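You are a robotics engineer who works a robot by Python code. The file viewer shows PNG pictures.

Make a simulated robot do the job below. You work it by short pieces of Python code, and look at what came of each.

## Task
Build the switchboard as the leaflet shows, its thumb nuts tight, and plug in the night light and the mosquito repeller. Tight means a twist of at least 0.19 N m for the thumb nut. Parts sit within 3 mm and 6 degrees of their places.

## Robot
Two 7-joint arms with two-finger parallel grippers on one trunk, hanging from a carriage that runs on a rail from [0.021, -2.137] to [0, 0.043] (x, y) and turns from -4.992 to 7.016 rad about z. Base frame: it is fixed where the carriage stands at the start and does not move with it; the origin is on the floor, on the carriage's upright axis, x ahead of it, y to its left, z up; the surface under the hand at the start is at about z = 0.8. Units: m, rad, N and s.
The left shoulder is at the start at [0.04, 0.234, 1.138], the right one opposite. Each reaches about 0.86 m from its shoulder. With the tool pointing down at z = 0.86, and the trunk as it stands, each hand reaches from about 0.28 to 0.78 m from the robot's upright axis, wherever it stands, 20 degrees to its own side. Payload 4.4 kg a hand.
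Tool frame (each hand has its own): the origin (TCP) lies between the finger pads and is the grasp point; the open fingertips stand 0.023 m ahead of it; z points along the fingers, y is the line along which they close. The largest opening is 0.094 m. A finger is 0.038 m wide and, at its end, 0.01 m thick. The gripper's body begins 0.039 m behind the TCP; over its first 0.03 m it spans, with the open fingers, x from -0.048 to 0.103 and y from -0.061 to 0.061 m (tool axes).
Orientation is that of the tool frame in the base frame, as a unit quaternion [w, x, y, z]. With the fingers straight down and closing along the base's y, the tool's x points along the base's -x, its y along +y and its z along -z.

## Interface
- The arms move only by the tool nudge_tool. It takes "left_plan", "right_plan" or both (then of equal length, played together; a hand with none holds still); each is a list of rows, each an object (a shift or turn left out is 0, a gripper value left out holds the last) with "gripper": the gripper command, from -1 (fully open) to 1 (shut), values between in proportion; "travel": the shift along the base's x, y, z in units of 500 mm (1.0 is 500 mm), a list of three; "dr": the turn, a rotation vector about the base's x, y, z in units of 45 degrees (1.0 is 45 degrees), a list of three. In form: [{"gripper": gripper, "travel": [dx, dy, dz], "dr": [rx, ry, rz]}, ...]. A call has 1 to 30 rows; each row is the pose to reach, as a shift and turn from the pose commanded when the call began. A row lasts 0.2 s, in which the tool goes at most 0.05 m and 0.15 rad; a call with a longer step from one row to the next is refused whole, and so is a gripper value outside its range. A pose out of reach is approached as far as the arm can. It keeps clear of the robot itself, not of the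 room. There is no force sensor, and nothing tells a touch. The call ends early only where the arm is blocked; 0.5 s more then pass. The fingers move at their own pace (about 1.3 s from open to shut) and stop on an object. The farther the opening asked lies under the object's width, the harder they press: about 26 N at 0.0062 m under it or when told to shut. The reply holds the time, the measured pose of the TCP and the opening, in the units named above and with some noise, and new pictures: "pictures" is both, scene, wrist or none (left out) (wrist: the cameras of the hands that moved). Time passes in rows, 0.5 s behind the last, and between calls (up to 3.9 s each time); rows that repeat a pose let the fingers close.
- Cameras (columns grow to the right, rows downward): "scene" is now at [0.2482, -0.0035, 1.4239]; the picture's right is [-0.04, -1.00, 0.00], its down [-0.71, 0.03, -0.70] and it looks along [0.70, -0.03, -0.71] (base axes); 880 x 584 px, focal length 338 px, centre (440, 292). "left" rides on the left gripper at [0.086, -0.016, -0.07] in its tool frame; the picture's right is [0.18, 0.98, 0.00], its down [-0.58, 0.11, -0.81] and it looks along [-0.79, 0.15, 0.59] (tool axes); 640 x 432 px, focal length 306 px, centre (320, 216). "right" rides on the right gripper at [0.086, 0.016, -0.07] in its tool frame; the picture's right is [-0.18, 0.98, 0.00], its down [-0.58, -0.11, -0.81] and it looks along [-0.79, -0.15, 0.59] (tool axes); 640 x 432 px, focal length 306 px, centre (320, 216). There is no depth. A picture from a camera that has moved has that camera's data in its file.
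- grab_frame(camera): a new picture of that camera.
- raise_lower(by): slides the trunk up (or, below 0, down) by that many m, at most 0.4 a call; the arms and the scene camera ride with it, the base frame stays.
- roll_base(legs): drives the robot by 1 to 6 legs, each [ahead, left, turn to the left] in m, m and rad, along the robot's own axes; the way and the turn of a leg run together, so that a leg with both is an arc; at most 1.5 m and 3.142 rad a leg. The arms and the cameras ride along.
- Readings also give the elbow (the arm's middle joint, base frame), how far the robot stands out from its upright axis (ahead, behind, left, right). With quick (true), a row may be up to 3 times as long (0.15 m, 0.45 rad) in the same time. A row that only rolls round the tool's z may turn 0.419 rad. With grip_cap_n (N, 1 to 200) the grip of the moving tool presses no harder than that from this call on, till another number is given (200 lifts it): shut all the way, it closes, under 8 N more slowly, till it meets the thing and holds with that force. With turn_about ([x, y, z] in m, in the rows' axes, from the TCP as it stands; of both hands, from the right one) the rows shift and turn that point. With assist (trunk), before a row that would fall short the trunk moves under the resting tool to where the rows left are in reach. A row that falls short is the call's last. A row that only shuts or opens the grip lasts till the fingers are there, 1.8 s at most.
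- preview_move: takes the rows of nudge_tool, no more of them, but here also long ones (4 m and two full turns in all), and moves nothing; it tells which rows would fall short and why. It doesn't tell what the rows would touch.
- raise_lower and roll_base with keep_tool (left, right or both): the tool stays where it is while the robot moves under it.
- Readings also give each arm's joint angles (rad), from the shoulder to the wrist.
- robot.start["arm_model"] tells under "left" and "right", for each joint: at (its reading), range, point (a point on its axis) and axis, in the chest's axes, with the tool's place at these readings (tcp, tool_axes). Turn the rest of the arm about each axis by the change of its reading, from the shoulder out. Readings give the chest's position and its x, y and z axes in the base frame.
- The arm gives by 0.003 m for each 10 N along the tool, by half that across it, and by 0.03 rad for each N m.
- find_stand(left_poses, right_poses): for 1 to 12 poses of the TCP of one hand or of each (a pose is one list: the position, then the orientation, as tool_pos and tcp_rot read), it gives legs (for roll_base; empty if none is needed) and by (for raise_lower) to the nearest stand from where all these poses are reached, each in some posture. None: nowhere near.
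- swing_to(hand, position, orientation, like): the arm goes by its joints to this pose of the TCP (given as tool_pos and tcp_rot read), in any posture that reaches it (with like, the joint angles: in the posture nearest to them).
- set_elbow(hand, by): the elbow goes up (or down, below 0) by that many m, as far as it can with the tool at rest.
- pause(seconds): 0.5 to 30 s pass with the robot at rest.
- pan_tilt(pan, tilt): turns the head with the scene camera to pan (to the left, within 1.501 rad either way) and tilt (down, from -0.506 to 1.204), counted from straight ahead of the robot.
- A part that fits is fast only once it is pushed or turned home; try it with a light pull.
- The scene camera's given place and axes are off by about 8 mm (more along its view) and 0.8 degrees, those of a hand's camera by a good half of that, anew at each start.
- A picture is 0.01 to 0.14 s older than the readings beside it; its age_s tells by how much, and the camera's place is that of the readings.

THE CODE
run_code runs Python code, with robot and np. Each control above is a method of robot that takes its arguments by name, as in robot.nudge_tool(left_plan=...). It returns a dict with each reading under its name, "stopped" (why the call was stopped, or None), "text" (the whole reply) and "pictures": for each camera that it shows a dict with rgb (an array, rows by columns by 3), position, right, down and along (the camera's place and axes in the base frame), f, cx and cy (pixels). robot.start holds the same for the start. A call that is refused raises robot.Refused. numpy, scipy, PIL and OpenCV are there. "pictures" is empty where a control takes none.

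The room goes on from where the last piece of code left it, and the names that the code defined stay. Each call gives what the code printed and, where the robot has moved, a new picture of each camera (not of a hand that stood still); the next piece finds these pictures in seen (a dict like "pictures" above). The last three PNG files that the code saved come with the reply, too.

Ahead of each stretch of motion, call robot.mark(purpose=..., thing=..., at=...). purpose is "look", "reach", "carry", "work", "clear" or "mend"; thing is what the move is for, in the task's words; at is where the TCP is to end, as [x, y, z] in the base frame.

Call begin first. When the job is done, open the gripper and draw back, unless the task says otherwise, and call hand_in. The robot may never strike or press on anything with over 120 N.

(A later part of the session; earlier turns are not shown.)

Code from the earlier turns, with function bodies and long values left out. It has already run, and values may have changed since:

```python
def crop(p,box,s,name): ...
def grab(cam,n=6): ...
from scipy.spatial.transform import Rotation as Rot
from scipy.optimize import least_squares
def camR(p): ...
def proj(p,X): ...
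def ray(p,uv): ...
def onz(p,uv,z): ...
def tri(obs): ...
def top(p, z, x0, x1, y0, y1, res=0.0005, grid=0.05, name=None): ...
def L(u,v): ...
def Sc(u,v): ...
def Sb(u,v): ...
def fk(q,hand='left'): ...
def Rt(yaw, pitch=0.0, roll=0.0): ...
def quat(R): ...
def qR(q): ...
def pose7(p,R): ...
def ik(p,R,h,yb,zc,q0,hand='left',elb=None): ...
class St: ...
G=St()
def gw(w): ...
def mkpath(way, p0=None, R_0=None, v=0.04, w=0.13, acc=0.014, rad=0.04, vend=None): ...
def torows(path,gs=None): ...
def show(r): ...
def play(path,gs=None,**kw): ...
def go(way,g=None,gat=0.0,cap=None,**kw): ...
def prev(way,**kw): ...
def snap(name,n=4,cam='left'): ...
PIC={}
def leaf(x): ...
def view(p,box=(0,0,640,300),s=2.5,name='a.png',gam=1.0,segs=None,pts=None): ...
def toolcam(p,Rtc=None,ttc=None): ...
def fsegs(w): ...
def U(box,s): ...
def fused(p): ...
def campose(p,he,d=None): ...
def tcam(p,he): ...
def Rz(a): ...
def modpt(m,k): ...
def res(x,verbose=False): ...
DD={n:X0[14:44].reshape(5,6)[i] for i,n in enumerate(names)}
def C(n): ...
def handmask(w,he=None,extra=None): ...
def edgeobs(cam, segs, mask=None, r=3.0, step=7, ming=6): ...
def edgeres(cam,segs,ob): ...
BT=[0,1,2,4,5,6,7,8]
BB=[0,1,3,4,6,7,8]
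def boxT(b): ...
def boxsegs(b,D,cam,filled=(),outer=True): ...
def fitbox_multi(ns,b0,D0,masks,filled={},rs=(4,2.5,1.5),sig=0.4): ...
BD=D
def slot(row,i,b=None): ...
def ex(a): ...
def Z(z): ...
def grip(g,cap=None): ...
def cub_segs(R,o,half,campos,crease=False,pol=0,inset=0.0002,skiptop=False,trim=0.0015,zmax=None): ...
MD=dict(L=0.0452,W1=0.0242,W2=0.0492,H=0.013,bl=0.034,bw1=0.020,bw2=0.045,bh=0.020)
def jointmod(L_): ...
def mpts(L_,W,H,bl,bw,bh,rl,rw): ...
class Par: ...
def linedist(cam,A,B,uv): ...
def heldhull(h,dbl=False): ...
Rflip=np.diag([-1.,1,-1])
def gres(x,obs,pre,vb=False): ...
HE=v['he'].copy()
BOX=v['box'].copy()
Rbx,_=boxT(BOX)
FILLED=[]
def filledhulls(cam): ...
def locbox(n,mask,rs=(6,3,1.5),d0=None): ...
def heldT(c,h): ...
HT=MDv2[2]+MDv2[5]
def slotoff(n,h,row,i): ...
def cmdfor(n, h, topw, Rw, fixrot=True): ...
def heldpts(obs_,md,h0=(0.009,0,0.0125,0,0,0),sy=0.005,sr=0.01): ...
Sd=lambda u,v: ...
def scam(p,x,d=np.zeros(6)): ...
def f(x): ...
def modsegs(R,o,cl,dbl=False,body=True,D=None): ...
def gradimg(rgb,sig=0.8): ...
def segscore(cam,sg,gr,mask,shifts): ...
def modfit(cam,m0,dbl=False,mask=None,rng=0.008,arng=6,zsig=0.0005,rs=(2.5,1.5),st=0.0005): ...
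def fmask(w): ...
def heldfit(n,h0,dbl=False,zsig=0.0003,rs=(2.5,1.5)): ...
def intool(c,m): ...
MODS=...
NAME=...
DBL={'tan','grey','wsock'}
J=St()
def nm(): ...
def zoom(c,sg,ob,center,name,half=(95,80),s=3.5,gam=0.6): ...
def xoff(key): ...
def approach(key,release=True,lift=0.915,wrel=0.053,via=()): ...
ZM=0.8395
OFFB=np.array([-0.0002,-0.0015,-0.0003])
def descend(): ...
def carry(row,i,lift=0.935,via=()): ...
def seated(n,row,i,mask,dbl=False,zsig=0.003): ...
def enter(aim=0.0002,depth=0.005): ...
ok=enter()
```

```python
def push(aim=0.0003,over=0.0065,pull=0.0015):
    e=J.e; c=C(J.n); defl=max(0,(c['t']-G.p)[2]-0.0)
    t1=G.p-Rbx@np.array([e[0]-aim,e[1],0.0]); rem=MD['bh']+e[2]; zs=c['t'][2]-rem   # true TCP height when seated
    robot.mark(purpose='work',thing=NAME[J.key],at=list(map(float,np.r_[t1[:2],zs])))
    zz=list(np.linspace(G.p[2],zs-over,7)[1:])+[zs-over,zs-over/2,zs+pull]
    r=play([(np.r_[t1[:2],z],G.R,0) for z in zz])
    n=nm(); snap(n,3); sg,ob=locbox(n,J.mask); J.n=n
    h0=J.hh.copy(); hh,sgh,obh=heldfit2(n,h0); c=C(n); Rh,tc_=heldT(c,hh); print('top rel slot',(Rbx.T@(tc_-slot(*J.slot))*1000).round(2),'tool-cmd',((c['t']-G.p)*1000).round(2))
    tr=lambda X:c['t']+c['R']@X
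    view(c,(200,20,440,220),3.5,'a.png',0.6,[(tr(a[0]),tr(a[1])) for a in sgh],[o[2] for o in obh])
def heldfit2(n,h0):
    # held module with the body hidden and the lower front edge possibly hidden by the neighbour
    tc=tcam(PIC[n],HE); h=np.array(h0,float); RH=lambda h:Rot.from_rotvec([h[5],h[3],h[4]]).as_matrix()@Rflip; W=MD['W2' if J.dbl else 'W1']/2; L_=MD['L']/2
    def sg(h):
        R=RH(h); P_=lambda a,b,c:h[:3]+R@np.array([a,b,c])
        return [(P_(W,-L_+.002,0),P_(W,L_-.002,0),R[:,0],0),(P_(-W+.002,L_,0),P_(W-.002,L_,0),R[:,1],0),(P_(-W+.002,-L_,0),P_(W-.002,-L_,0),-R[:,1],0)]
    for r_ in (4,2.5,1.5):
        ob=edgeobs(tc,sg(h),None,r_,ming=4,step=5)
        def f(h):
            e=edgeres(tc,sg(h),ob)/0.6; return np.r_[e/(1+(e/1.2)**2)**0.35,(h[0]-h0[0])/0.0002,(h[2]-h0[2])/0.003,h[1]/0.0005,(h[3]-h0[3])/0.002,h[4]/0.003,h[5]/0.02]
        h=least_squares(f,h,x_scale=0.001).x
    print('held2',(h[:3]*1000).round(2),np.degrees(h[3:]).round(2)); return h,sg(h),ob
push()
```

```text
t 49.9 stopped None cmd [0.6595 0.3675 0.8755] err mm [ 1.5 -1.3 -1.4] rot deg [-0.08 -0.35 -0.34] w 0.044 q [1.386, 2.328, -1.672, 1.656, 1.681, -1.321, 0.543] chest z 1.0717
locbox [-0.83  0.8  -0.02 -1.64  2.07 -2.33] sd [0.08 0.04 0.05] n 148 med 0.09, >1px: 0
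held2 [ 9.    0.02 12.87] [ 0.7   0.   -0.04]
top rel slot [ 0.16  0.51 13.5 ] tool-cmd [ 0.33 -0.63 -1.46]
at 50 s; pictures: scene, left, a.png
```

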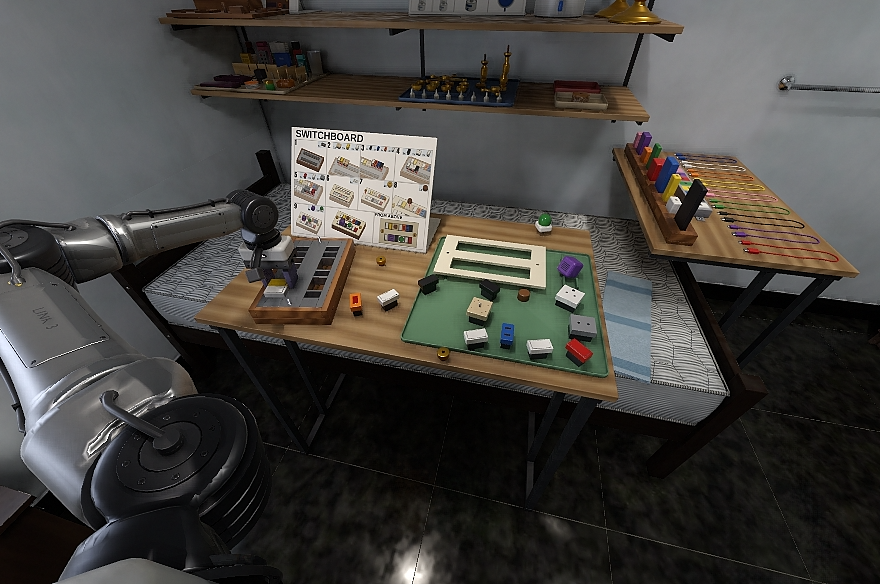

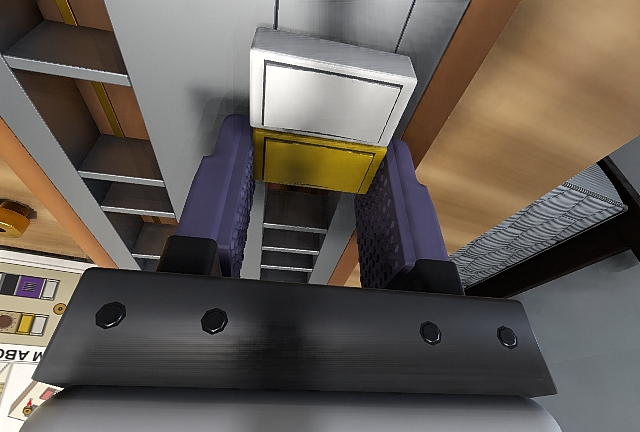

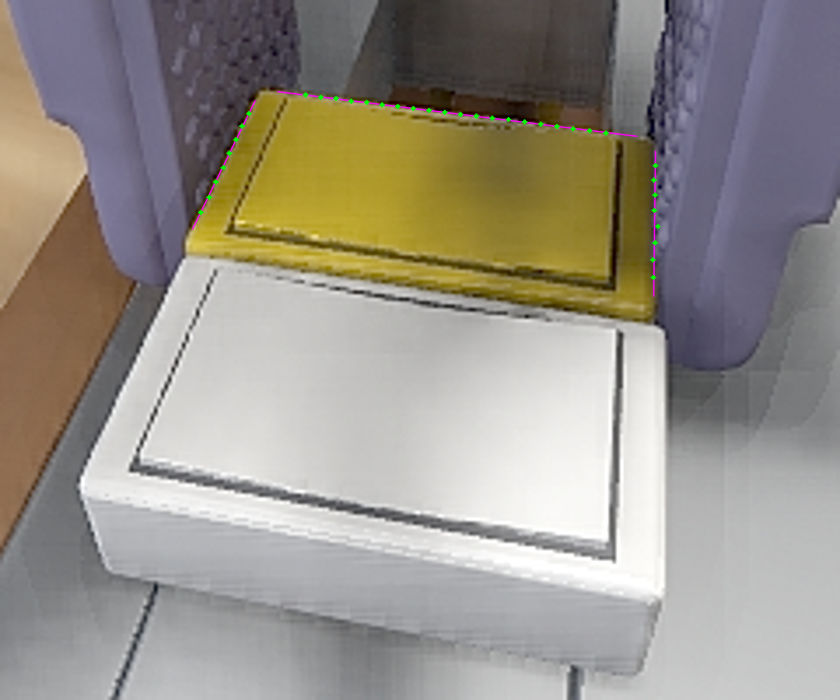

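```python
def xoff(key): return max(0.0,0.019+0.0015-MD['W2' if key in DBL else 'W1']/2)
def done(): FILLED.append(J.slot); J.prev=NAME[J.key]
done(); approach('tan')
```

```text
t 50.7 stopped None cmd [0.6595 0.3675 0.8755] err mm [-0.9 -0.1 -0.6] rot deg [ 0.04 -0.34 -0.11] w 0.0528 q [1.384, 2.332, -1.67, 1.66, 1.681, -1.319, 0.553] chest z 1.0721
t 53.9 stopped None cmd [ 0.701  -0.0898  0.894 ] err mm [ 2.2 -0.3 -1.2] rot deg [ 0.12  0.11 -0.06] w 0.0623 q [1.178, 1.419, -1.173, 1.677, 1.513, -1.588, 1.107] chest z 1.0725
modfit [ 0.7004 -0.0899  0.8397] yaw -9.63 score 4.28 n 89 med 0.14 moved [-0.6 -0.1  0.2]
in tool mm [ 2.79 -0.12 53.03] rot [ 0.08 -0.09  0.56]
at 54 s; pictures: scene, left, a.png
```

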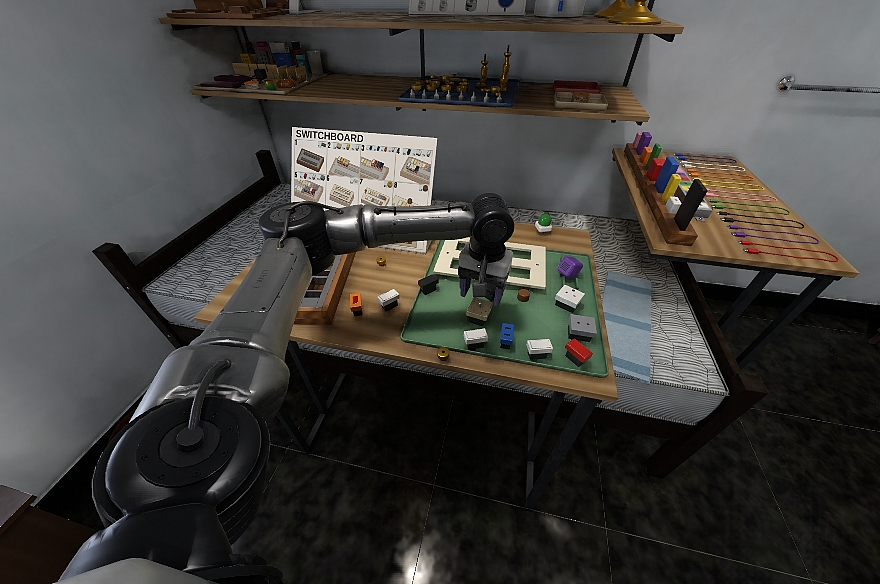

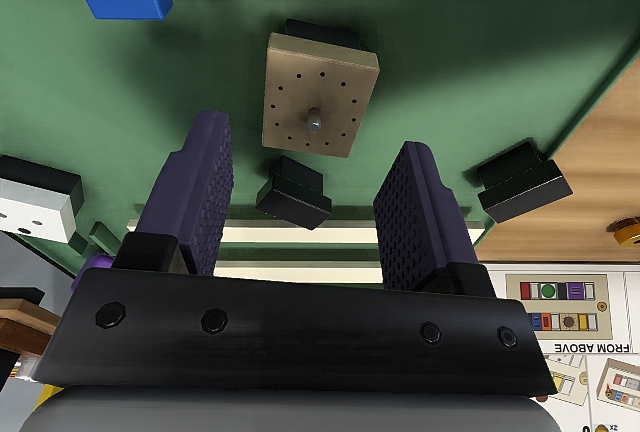

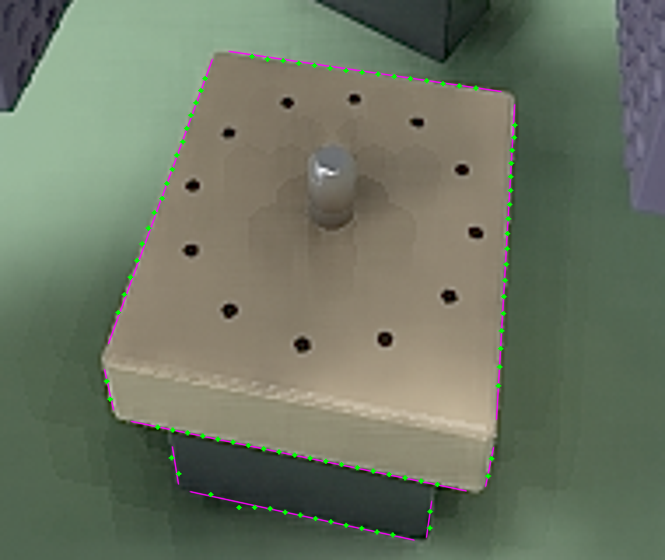

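```python
OFFB=np.array([0.0006,-0.0008,-0.0002])
if descend(): carry(0,2)
else: print('NOT OK')
```

```text
t 55.0 stopped None cmd [ 0.6994 -0.0895  0.8536] err mm [-0.3 -1.3  0. ] rot deg [ 0.11 -0.01 -0.08] w 0.0623 q [1.108, 1.417, -1.204, 1.684, 1.492, -1.491, 1.108] chest z 1.0725
modfit [ 0.7001 -0.091   0.8395] yaw -9.56 score 4.28 n 98 med 0.12 moved [-0.3 -1.2 -0.2]
in tool mm [-1.04  0.52 14.09] rot [ 0.04  0.   -0.04]
t 56.4 stopped None cmd [ 0.7004 -0.0897  0.8536] err mm [-0.5 -1.1  0.3] rot deg [ 0.    0.   -0.08] w 0.044 q [1.108, 1.417, -1.203, 1.681, 1.492, -1.491, 1.105] chest z 1.0725
t 60.0 stopped None cmd [0.6878 0.3735 0.9044] err mm [ 1.6 -1.6 -0.7] rot deg [-0.1  -0.13 -0.29] w 0.0438 q [1.377, 2.271, -1.58, 1.538, 1.702, -1.415, 0.494] chest z 1.07
held [-0.27 -0.07 13.9 ] [0.22 0.05 0.1 ] n 96 med 0.17
locbox [-0.62  0.13 -0.53 -0.06  1.17 -0.28] sd [0.11 0.07 0.08] n 121 med 0.08, >1px: 0
bottom rel slot mm [ 1.15 -0.78  6.52] rot deg [-0.16  0.22 -0.1 ] tool-cmd [ 0.95 -1.33 -0.88]
at 60 s; pictures: scene, left, b.png, a.png
```

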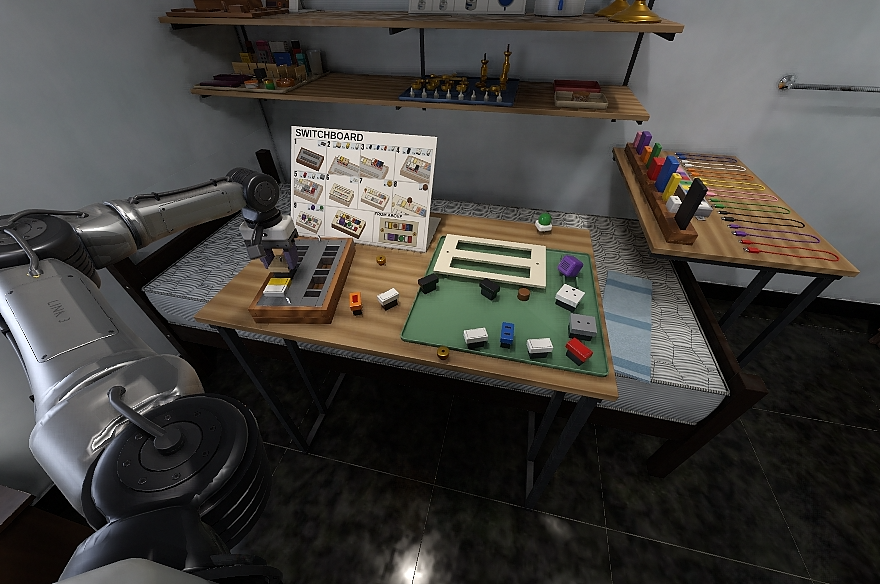

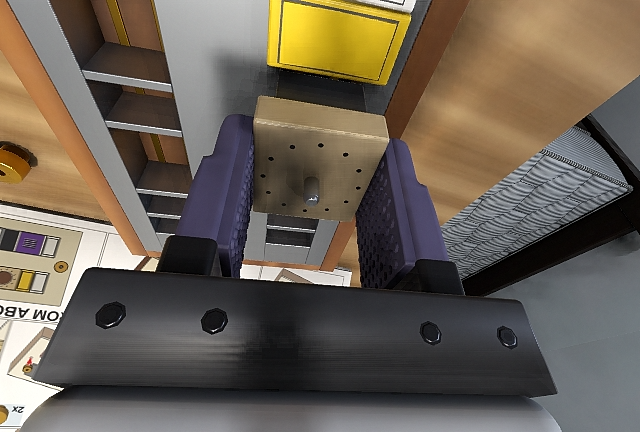

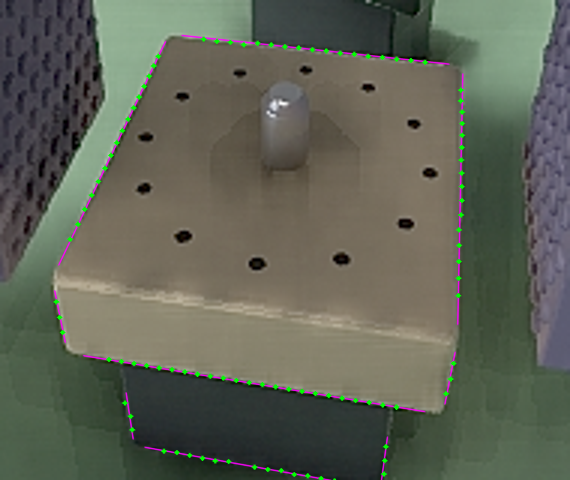

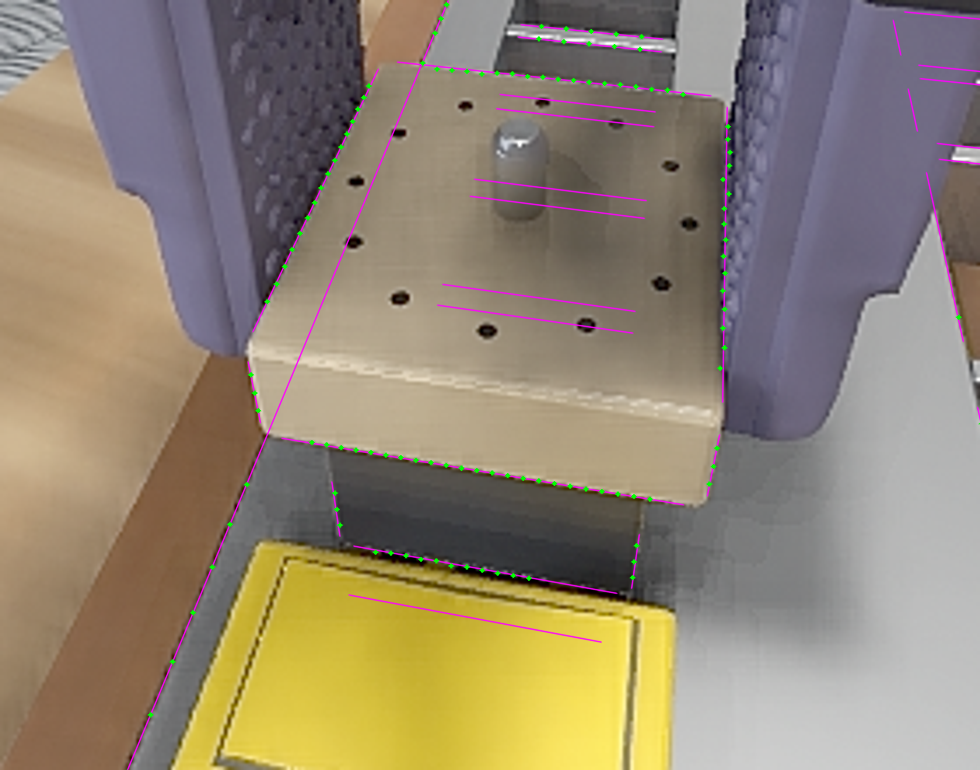

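```python
if enter(): push()
else: print('NOT IN'); zoom(C(J.n),None,None,slot(*J.slot)+Z(0.015),'a.png')
```

```text
bottom rel slot mm [ 1.25 -0.74  6.51] rot deg [-0.09  0.07 -0.1 ] tool-cmd [ 0.95 -1.33 -0.88]
t 61.1 stopped None cmd [0.6866 0.374  0.8929] err mm [ 0.2 -0.6  0.2] rot deg [-0.2  -0.25 -0.25] w 0.0438 q [1.417, 2.274, -1.618, 1.545, 1.677, -1.405, 0.497] chest z 1.0719
locbox [-0.66 -0.42 -0.51 -1.14 -0.28 -0.61] sd [0.09 0.06 0.07] n 132 med 0.09, >1px: 0
bottom rel slot mm [-0.79  0.37 -3.82] rot deg [-0.26 -0.07 -0.04] tool-cmd [-0.24 -1.06  0.3 ]
deflection mm [-1.19  0.27  1.18]
t 63.1 stopped None cmd [0.6878 0.3739 0.8764] err mm [ 0.2 -2.4 -1.6] rot deg [-0.11 -0.01 -0.36] w 0.0438 q [1.428, 2.262, -1.665, 1.538, 1.672, -1.37, 0.497] chest z 1.0715
locbox [-0.86  0.53  0.28 -0.87  0.67 -0.93] sd [0.1  0.04 0.05] n 131 med 0.10, >1px: 0
held2 [-0.27 -0.08 13.82] [0.2  0.01 0.12]
top rel slot [-0.23 -0.15 14.1 ] tool-cmd [-0.62 -1.48 -0.87]
at 63 s; pictures: scene, left, a.png
```

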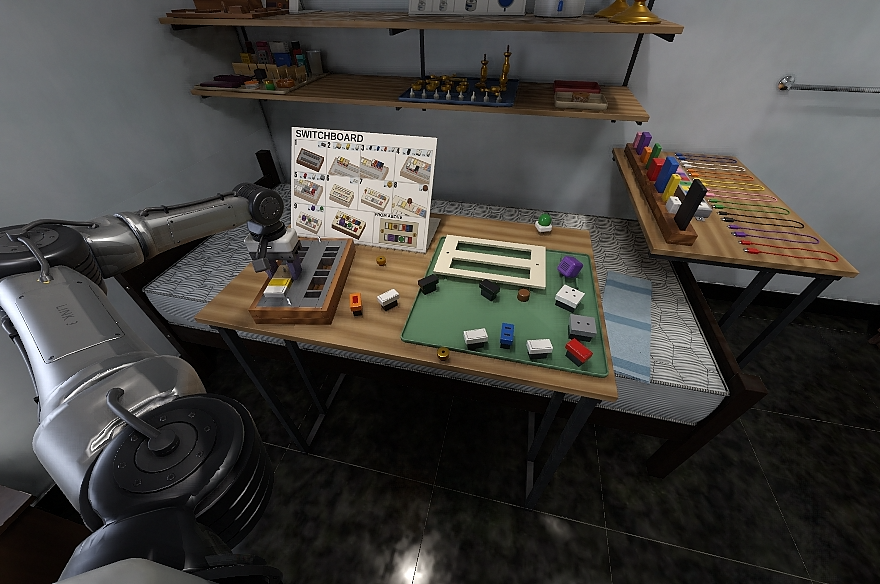

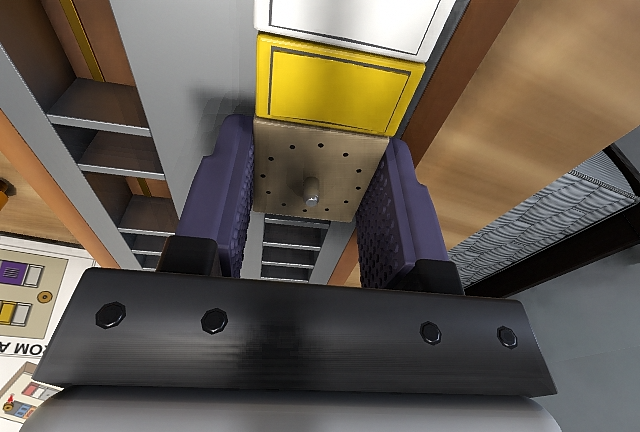

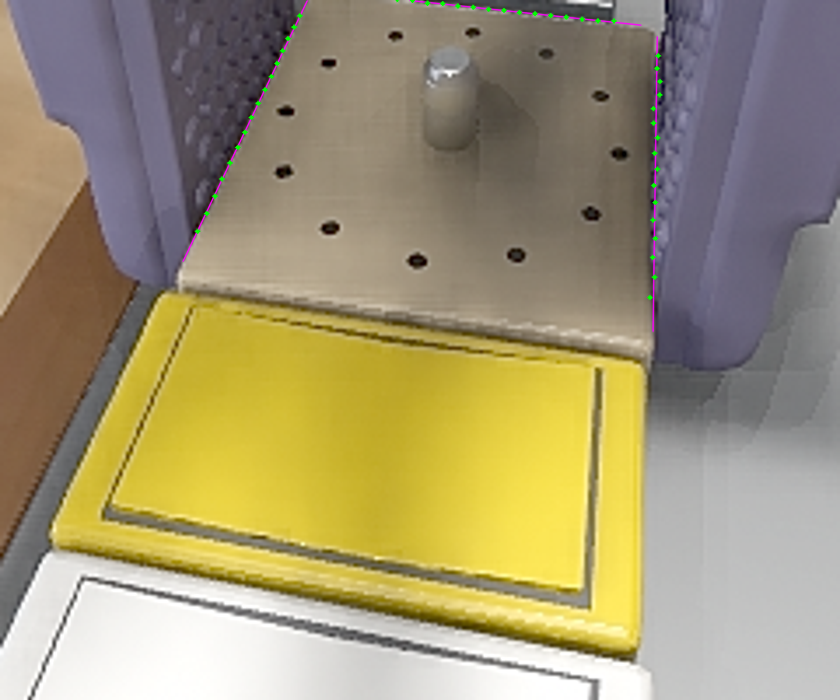

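```python
OFFB=np.array([0.0012,-0.0008,-0.0002])
def fetch(key,row,i,**kw):
    done(); approach(key,**kw)
    m0=np.array(MODS[key][:3])
    if np.linalg.norm(J.m[:3]-m0)>0.007: print('CHECK: far from expected'); return
    if descend(): carry(row,i)
    else: print('NOT OK')
fetch('whiteB',0,3)
```

```text
t 64.2 stopped None cmd [0.6878 0.3739 0.8764] err mm [ 0.4 -0.4 -0.3] rot deg [-0.11 -0.01 -0.36] w 0.0529 q [1.428, 2.262, -1.665, 1.536, 1.672, -1.368, 0.496] chest z 1.0719
t 66.6 stopped None cmd [0.6966 0.1261 0.89  ] err mm [ 1.2 -1.1  0.2] rot deg [-0.01 -0.26  0.04] w 0.0621 q [1.243, 1.937, -1.414, 1.833, 1.639, -1.393, 1.782] chest z 1.0668
modfit [0.6922 0.1197 0.8359] yaw 50.88 score 4.28 n 66 med 0.19 moved [1.2 0.1 0.4]
in tool mm [ 7.65  0.63 54.27] rot [-0.13  0.2  -1.47]
t 67.7 stopped None cmd [0.697  0.127  0.8488] err mm [-0.4 -0.7 -0.6] rot deg [-0.01 -0.26 -0.19] w 0.0621 q [1.278, 1.911, -1.562, 1.819, 1.597, -1.283, 1.808] chest z 1.0734
modfit [0.6918 0.1199 0.8344] yaw 51.36 score 3.83 n 82 med 0.26 moved [-0.5  0.3 -1.5]
in tool mm [ 8.06 -0.12 14.14] rot [-0.18  0.14 -0.62]
t 69.0 stopped None cmd [0.697  0.127  0.8488] err mm [-0.3 -0.8 -0.4] rot deg [-0.01 -0.26 -0.19] w 0.0439 q [1.278, 1.911, -1.562, 1.819, 1.597, -1.285, 1.808] chest z 1.0734
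t 72.0 stopped None cmd [0.7317 0.3834 0.9045] err mm [ 1.5 -0.8  0.2] rot deg [ 0.01 -0.11 -0.18] w 0.0439 q [1.408, 2.155, -1.573, 1.33, 1.691, -1.457, 0.407] chest z 1.0701
held [ 7.94 -0.06 13.66] [ 0.55  0.09 -0.1 ] n 83 med 0.25
locbox [-0.93 -0.01 -0.04  0.21  0.62 -0.14] sd [0.11 0.09 0.1 ] n 99 med 0.06, >1px: 0
bottom rel slot mm [-0.19  0.15  8.08] rot deg [ 0.06  0.52 -0.03] tool-cmd [ 0.39 -0.79  0.4 ]
at 72 s; pictures: scene, left, b.png, a.png
```

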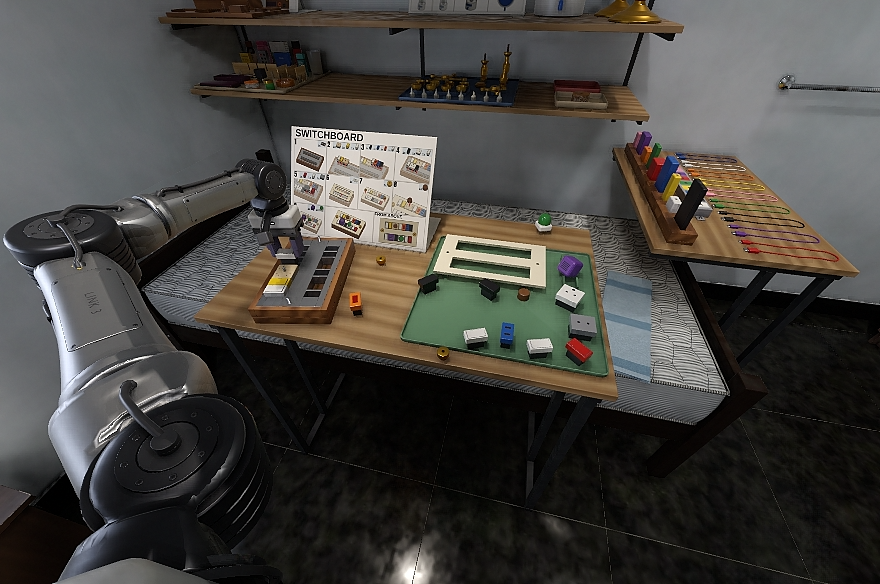

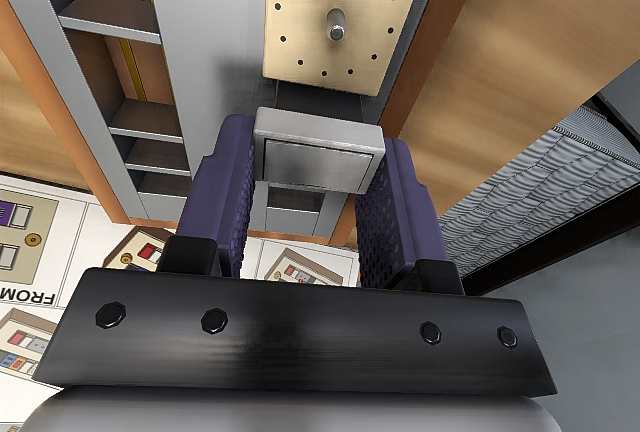

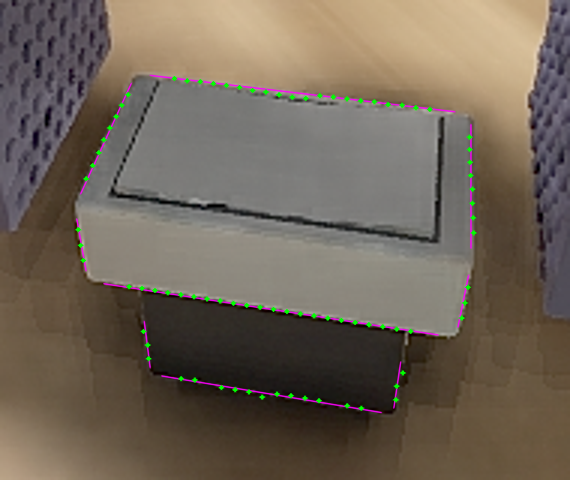

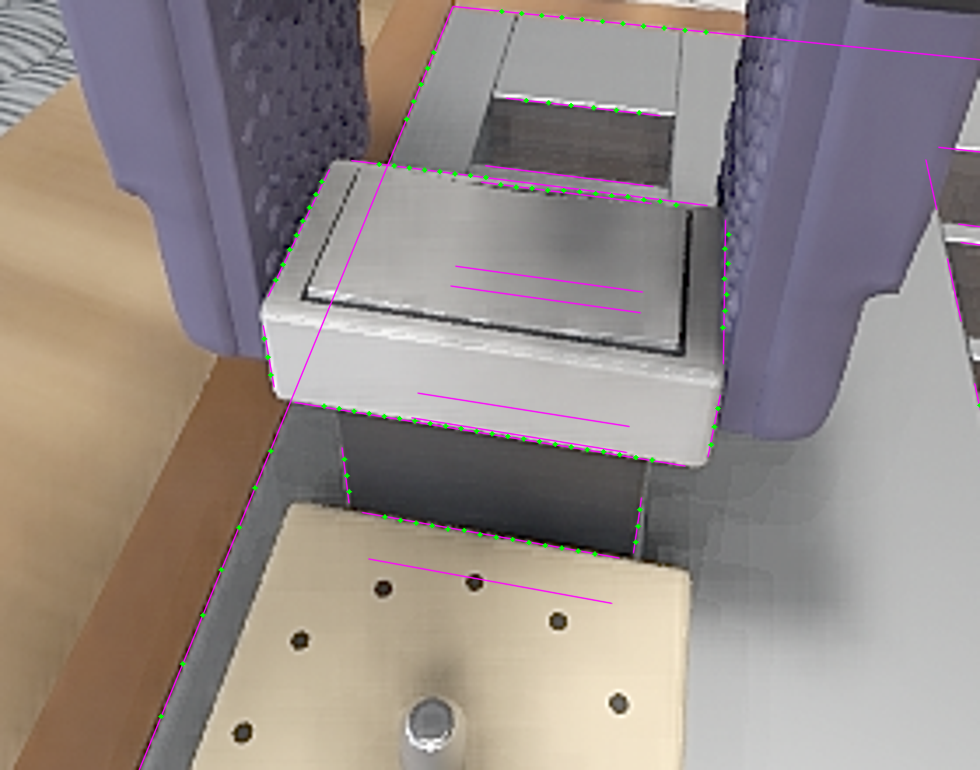

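```python
def heldfit(n,h0,dbl=False,zsig=0.0003,rs=(2.5,1.5)):
    tc=tcam(PIC[n],HE); h=np.array(h0,float); RH=lambda h:Rot.from_rotvec([h[5],h[3],h[4]]).as_matrix()@Rflip
    for r_ in rs:
        cl=RH(h).T@(tc['position']-h[:3]); keep=[i for i,s_ in enumerate(modsegs(RH(h),h[:3],cl,dbl)) if min(s_[0][2],s_[1][2])<h[2]+0.03]
        sg=lambda h:[s_ for i,s_ in enumerate(modsegs(RH(h),h[:3],cl,dbl)) if i in keep]; ob=edgeobs(tc,sg(h),None,r_,ming=4,step=5)
        def f(h):
            e=edgeres(tc,sg(h),ob)/0.6; return np.r_[e/(1+(e/1.2)**2)**0.35,(h[2]-h0[2])/zsig,h[1]/0.0005,(h[3]-h0[3])/0.003,h[4]/0.005,h[5]/0.01]
        h=least_squares(f,h,x_scale=0.001).x
    e=edgeres(tc,sg(h),ob); print('held',(h[:3]*1000).round(2),np.degrees(h[3:]).round(2),'n',len(ob),'med %.2f'%np.median(abs(e))); return h,sg(h),ob
J.hh,_,_=heldfit(J.n,[0.008,0,0.0137,0,0,0],zsig=0.0005)
def seat(aim=0.0004):
    if enter(aim): push()
    else: print('NOT IN'); zoom(C(J.n),None,None,slot(*J.slot)+Z(0.015),'a.png')
seat()
```

```text
held [ 7.94 -0.05 13.68] [ 0.07  0.07 -0.11] n 69 med 0.21
bottom rel slot mm [0.14 0.11 8.06] rot deg [-0.01 -0.01 -0.02] tool-cmd [ 0.39 -0.79  0.4 ]
t 73.1 stopped None cmd [0.732  0.3833 0.8914] err mm [ 0.7 -1.4 -0. ] rot deg [ 0.01 -0.11 -0.19] w 0.0439 q [1.422, 2.15, -1.611, 1.33, 1.691, -1.428, 0.408] chest z 1.0701
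locbox [-0.22  0.04  0.47 -0.25  1.1   0.02] sd [0.09 0.07 0.07] n 118 med 0.09, >1px: 0
bottom rel slot mm [ 0.12 -0.56 -4.69] rot deg [-0.06 -0.03  0.01] tool-cmd [ 0.21 -1.35  0.72]
deflection mm [-0.18 -0.57  0.32]
t 75.1 stopped None cmd [0.732  0.3839 0.8762] err mm [ 1.3 -1.1 -1.1] rot deg [ 0.01 -0.11 -0.08] w 0.0439 q [1.436, 2.143, -1.66, 1.323, 1.695, -1.391, 0.403] chest z 1.0697
locbox [-0.79  0.13 -0.68  0.11  0.55  1.83] sd [0.17 0.09 0.18] n 124 med 0.11, >1px: 0
held2 [ 8.05 -0.03 13.62] [ 0.08 -0.01 -0.24]
top rel slot [ 0.33  0.31 13.28] tool-cmd [ 0.31 -1.06 -1.67]
at 75 s; pictures: scene, left, a.png
```

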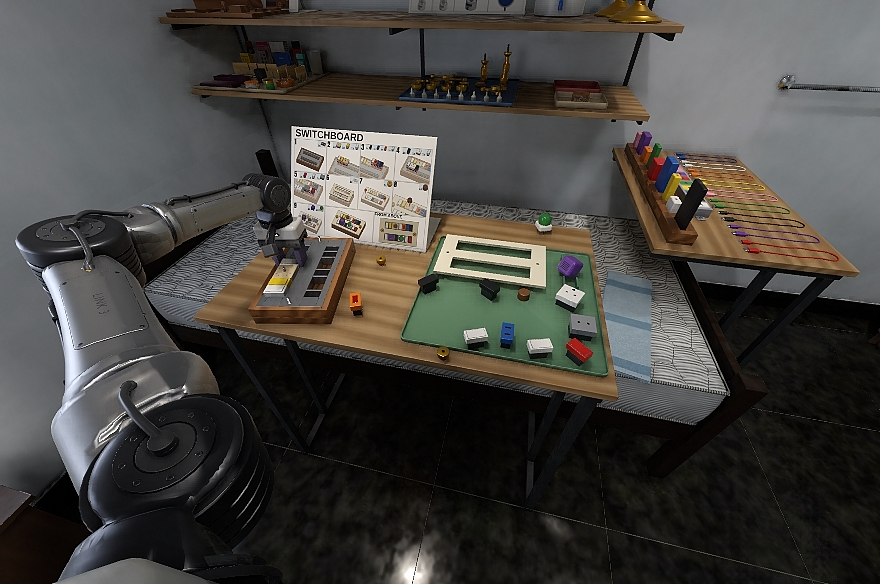

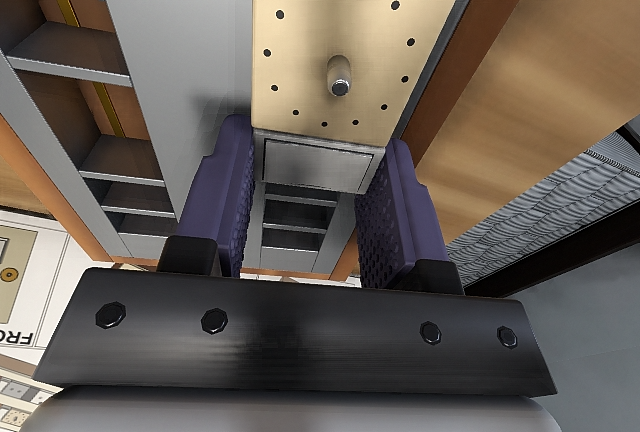

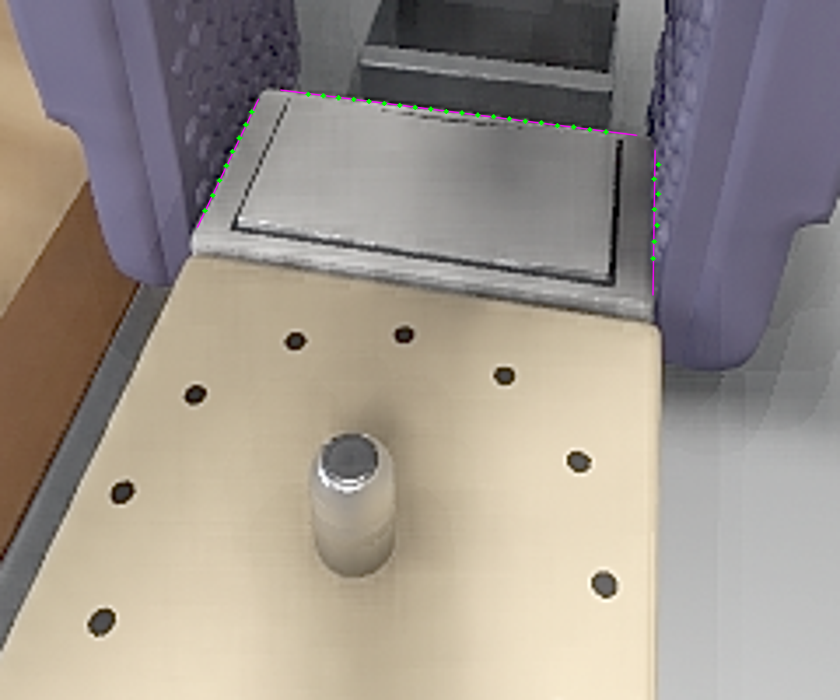

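```python
OFFB=np.array([0.0008,-0.0010,0.0])
fetch('orange',0,4)
```

```text
t 76.1 stopped None cmd [0.732  0.3839 0.8762] err mm [-0.5 -1.3  0.1] rot deg [ 0.01 -0.11 -0.08] w 0.053 q [1.435, 2.145, -1.658, 1.325, 1.693, -1.391, 0.405] chest z 1.0701
t 79.6 stopped None cmd [0.6625 0.1792 0.89  ] err mm [ 1.3 -0.7 -0.5] rot deg [ 0.03 -0.16 -0.08] w 0.062 q [1.377, 2.094, -1.52, 1.927, 1.62, -1.426, -0.302] chest z 1.0642
modfit [0.6603 0.1871 0.8363] yaw -64.69 score 4.47 n 71 med 0.12 moved [1.3 0.1 0.8]
in tool mm [ 9.54  0.34 53.54] rot [ 0.08  0.05 -1.36]
t 80.8 stopped None cmd [0.663  0.1801 0.8494] err mm [-0.3 -1.2 -0.4] rot deg [-0.06 -0.1  -0.04] w 0.062 q [1.36, 2.079, -1.625, 1.922, 1.585, -1.309, -0.272] chest z 1.0642
modfit [0.6605 0.1861 0.8342] yaw -64.39 score 3.52 n 84 med 0.15 moved [ 0.3 -1.  -2.1]
in tool mm [ 7.83  1.24 14.98] rot [ 0.04  0.12 -0.27]
t 82.3 stopped None cmd [0.663  0.1801 0.8474] err mm [ 0.4 -0.1  1. ] rot deg [-0.12 -0.19 -0.04] w 0.044 q [1.36, 2.077, -1.628, 1.92, 1.583, -1.304, -0.272] chest z 1.0642
t 86.2 stopped None cmd [0.7563 0.3889 0.9032] err mm [ 1.8  0.6 -0.9] rot deg [-0.22 -0.14 -0.29] w 0.044 q [1.408, 2.086, -1.576, 1.197, 1.702, -1.461, 0.34] chest z 1.0705
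held [ 7.4   0.05 13.35] [ 0.08 -0.03 -0.01] n 68 med 0.26
locbox [-2.18 -0.32  0.36  0.42 -0.13  0.16] sd [0.29 0.15 0.35] n 77 med 0.08, >1px: 0
bottom rel slot mm [0.2  1.34 6.45] rot deg [-0.12 -0.02  0.  ] tool-cmd [-0.53  0.13 -0.18]
at 86 s; pictures: scene, left, b.png, a.png
```

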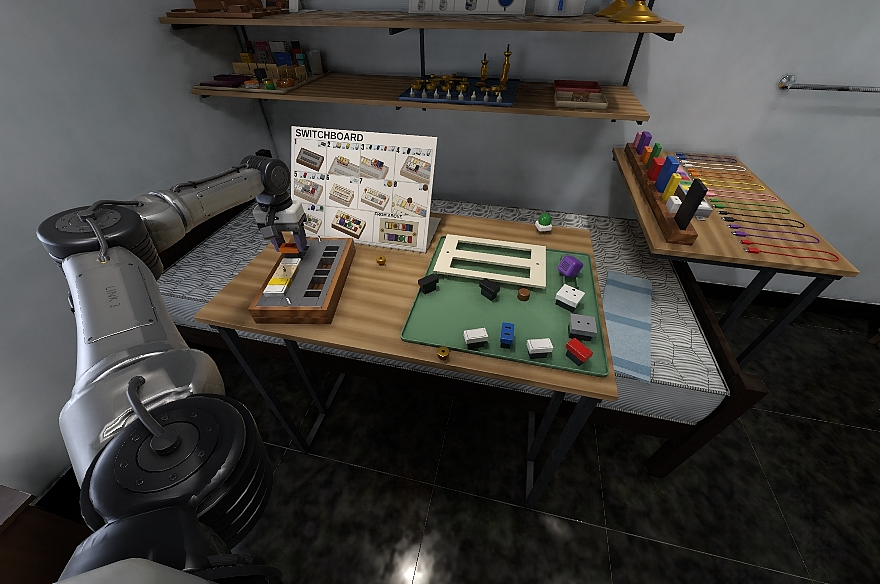

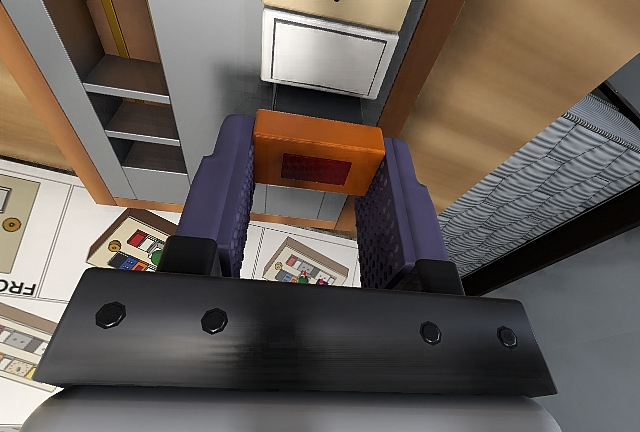

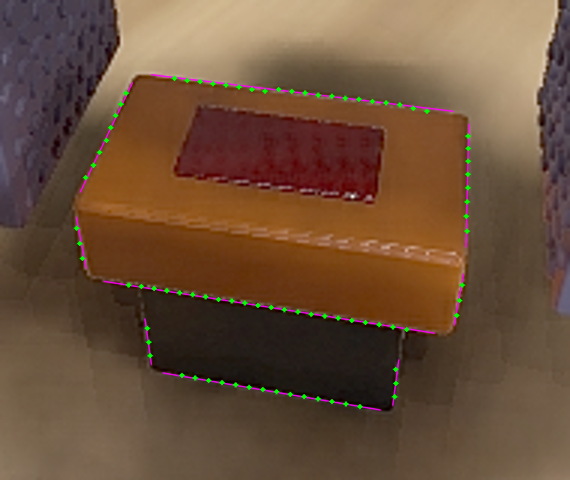

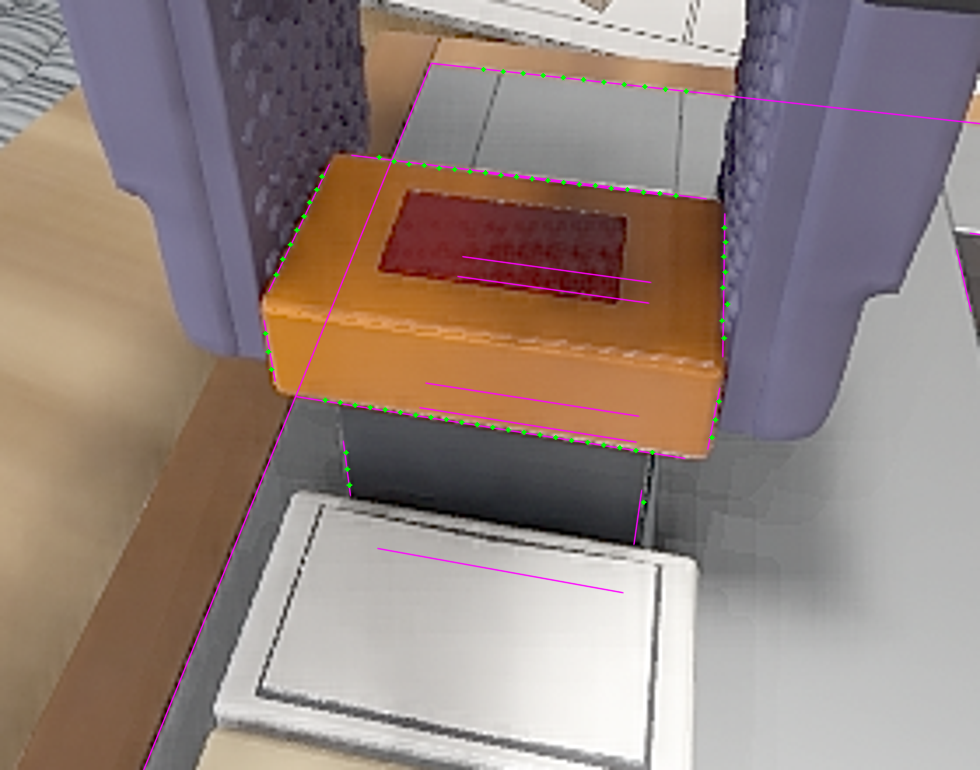

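```python
seated(J.n,0,3,None,zsig=0.0001); seated(J.n,0,3,None)
def seams(b,D):
    # thin dark seam lines of the steel plate at the two ends, and outer edges of the wood
    R,o=boxT(b); W=lambda u,v,z=0:o+R@np.array([u,v,z]); S_=[]
    S_.append((W(D['Lo']/2,-0.075),W(D['Lo']/2,0.075),R[:,0],0))
    return S_
def neighsegs(cam):
    S_=[]; R,o=boxT(BOX)
    for row in(0,1):
        ids=[i for r_,i in FILLED if r_==row]
        if not ids: continue
        i=max(ids); bs=(BT,BB)[row]; W=(MD['W2'] if bs[i+1]-bs[i]==2 else MD['W1'])/2; s_=slot(row,i)+Z(MD['H']); L_=MD['L']/2
        S_.append((s_+R@np.array([W,-L_+0.002,0]),s_+R@np.array([W,L_-0.002,0]),R[:,0],0))
    return S_
def locbox(n,mask,rs=(6,3,1.5),d0=None,srot=0.0012):
    p=PIC[n]; d=np.zeros(6) if d0 is None else np.array(d0,float)
    for r_ in rs:
        pre=campose(p,HE,d); sg=boxsegs(BOX,BD,pre,FILLED); ob=edgeobs(pre,sg,mask|filledhulls(pre),r_)
        def f(d):
            e=edgeres(campose(p,HE,d),sg,ob)/0.6; return np.r_[e/(1+(e/1.0)**2)**0.35,(d[:3]-[-0.0007,0,0])/0.001,(d[3:5]-[-0.0003,0.0009])/srot,d[5]/0.003]
        sol=least_squares(f,d,x_scale=0.001); d=sol.x
    DD[n]=d; e=edgeres(C(n),sg,ob); sd=np.sqrt(np.diag(np.linalg.inv(sol.jac.T@sol.jac)))
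    print('locbox',(d*1000).round(2),'sd',(sd[:3]*1000).round(2),'n',len(e),'med %.2f, >1px: %d'%(np.median(abs(e)),(abs(e)>1).sum())); return sg,ob
sg,ob=locbox(J.n,J.mask); slotoff(J.n,J.hh,0,4); seated(J.n,0,3,None,zsig=0.0001)
view(C(J.n),(0,0,480,260),2.5,'a.png',0.6,[a[:2] for a in sg],[o[2] for o in ob]);
```

```text
seated (0, 3) [-0.05  0.55 13.46] yaw 0.17 44
seated (0, 3) [-0.38  0.49 13.98] yaw 0.23 43
locbox [-2.03 -0.28  0.34 -0.13  0.74 -0.9 ] sd [0.35 0.12 0.32] n 76 med 0.08, >1px: 0
bottom rel slot mm [0.3  1.34 6.45] rot deg [-0.14  0.04 -0.06] tool-cmd [-0.39  0.17 -0.2 ]
seated (0, 3) [ 0.06  0.59 13.46] yaw 0.12 44
at 86 s; pictures: a.png
```

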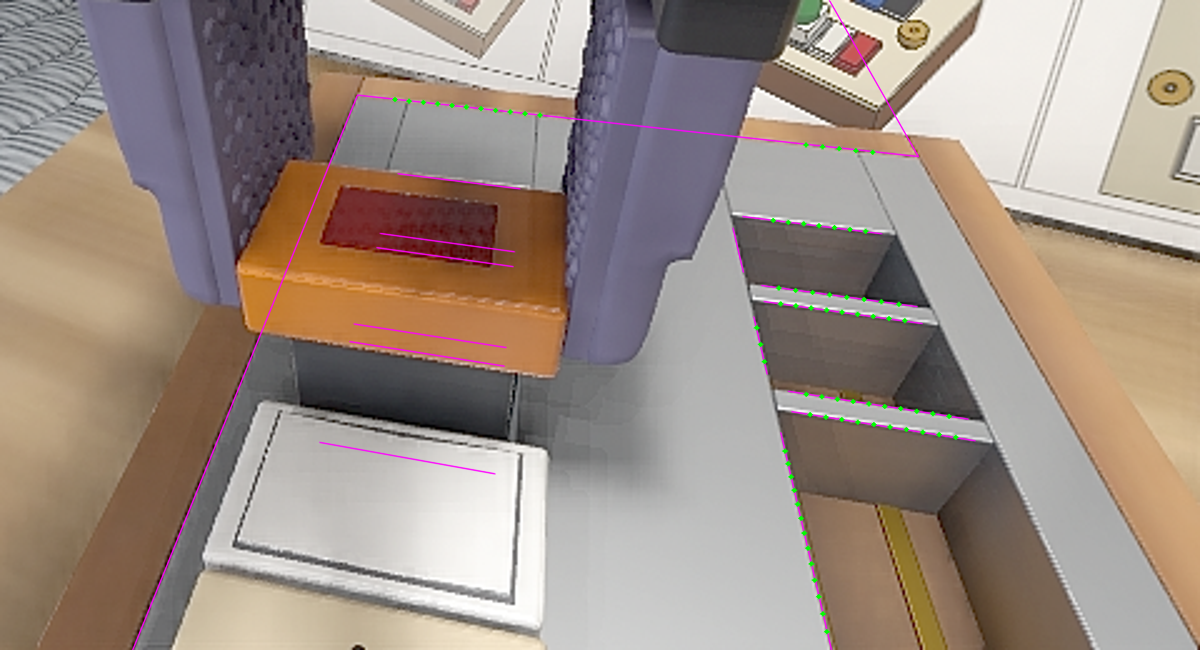

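```python
_boxsegs0=boxsegs
def boxsegs(b,D,cam,filled=(),outer=True):
    S_=[]
    for A,B,od,pol in _boxsegs0(b,D,cam,filled,outer):
        k=int(np.ceil(np.linalg.norm(B-A)/0.05))
        S_+=[(A+(B-A)*i/k,A+(B-A)*(i+1)/k,od,pol) for i in range(k)]
    return S_
sg,ob=locbox(J.n,J.mask); e,_=slotoff(J.n,J.hh,0,4); seated(J.n,0,3,None,zsig=0.0001)
if abs(e[0])<0.0015: seat(0.0006)
```

```text
locbox [-2.01 -0.29  0.3  -0.36  0.29 -1.19] sd [0.17 0.08 0.09] n 128 med 0.07, >1px: 0
bottom rel slot mm [0.34 1.31 6.4 ] rot deg [-0.16  0.02 -0.08] tool-cmd [-0.37  0.16 -0.24]
seated (0, 3) [ 0.06  0.55 13.45] yaw 0.12 44
bottom rel slot mm [0.37 1.3  6.4 ] rot deg [-0.17 -0.04 -0.08] tool-cmd [-0.37  0.16 -0.24]
t 87.3 stopped None cmd [0.7568 0.3877 0.8918] err mm [-0.1 -0.3 -1.3] rot deg [-0.2  -0.25 -0.35] w 0.044 q [1.421, 2.082, -1.611, 1.203, 1.705, -1.435, 0.347] chest z 1.0705
locbox [-0.68 -0.39  0.52 -0.32  0.21 -1.26] sd [0.16 0.07 0.08] n 133 med 0.08, >1px: 0
bottom rel slot mm [-0.07 -0.55 -4.93] rot deg [-0.21 -0.06 -0.04] tool-cmd [-0.94 -0.5  -0.17]
deflection mm [-0.57 -0.65  0.07]
t 89.5 stopped None cmd [0.757  0.3883 0.8759] err mm [ 0.7 -0.9 -1.4] rot deg [-0.11 -0.01 -0.46] w 0.044 q [1.435, 2.072, -1.663, 1.196, 1.71, -1.396, 0.344] chest z 1.0702
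locbox [-0.87 -0.32 -0.52 -0.22  0.08 -0.53] sd [0.14 0.05 0.07] n 146 med 0.12, >1px: 0
held2 [ 7.42  0.06 13.11] [ 0.08 -0.02  0.18]
top rel slot [ 0.33 -0.51 13.36] tool-cmd [-0.7  -1.15 -1.77]
at 89 s; pictures: scene, left, a.png
```

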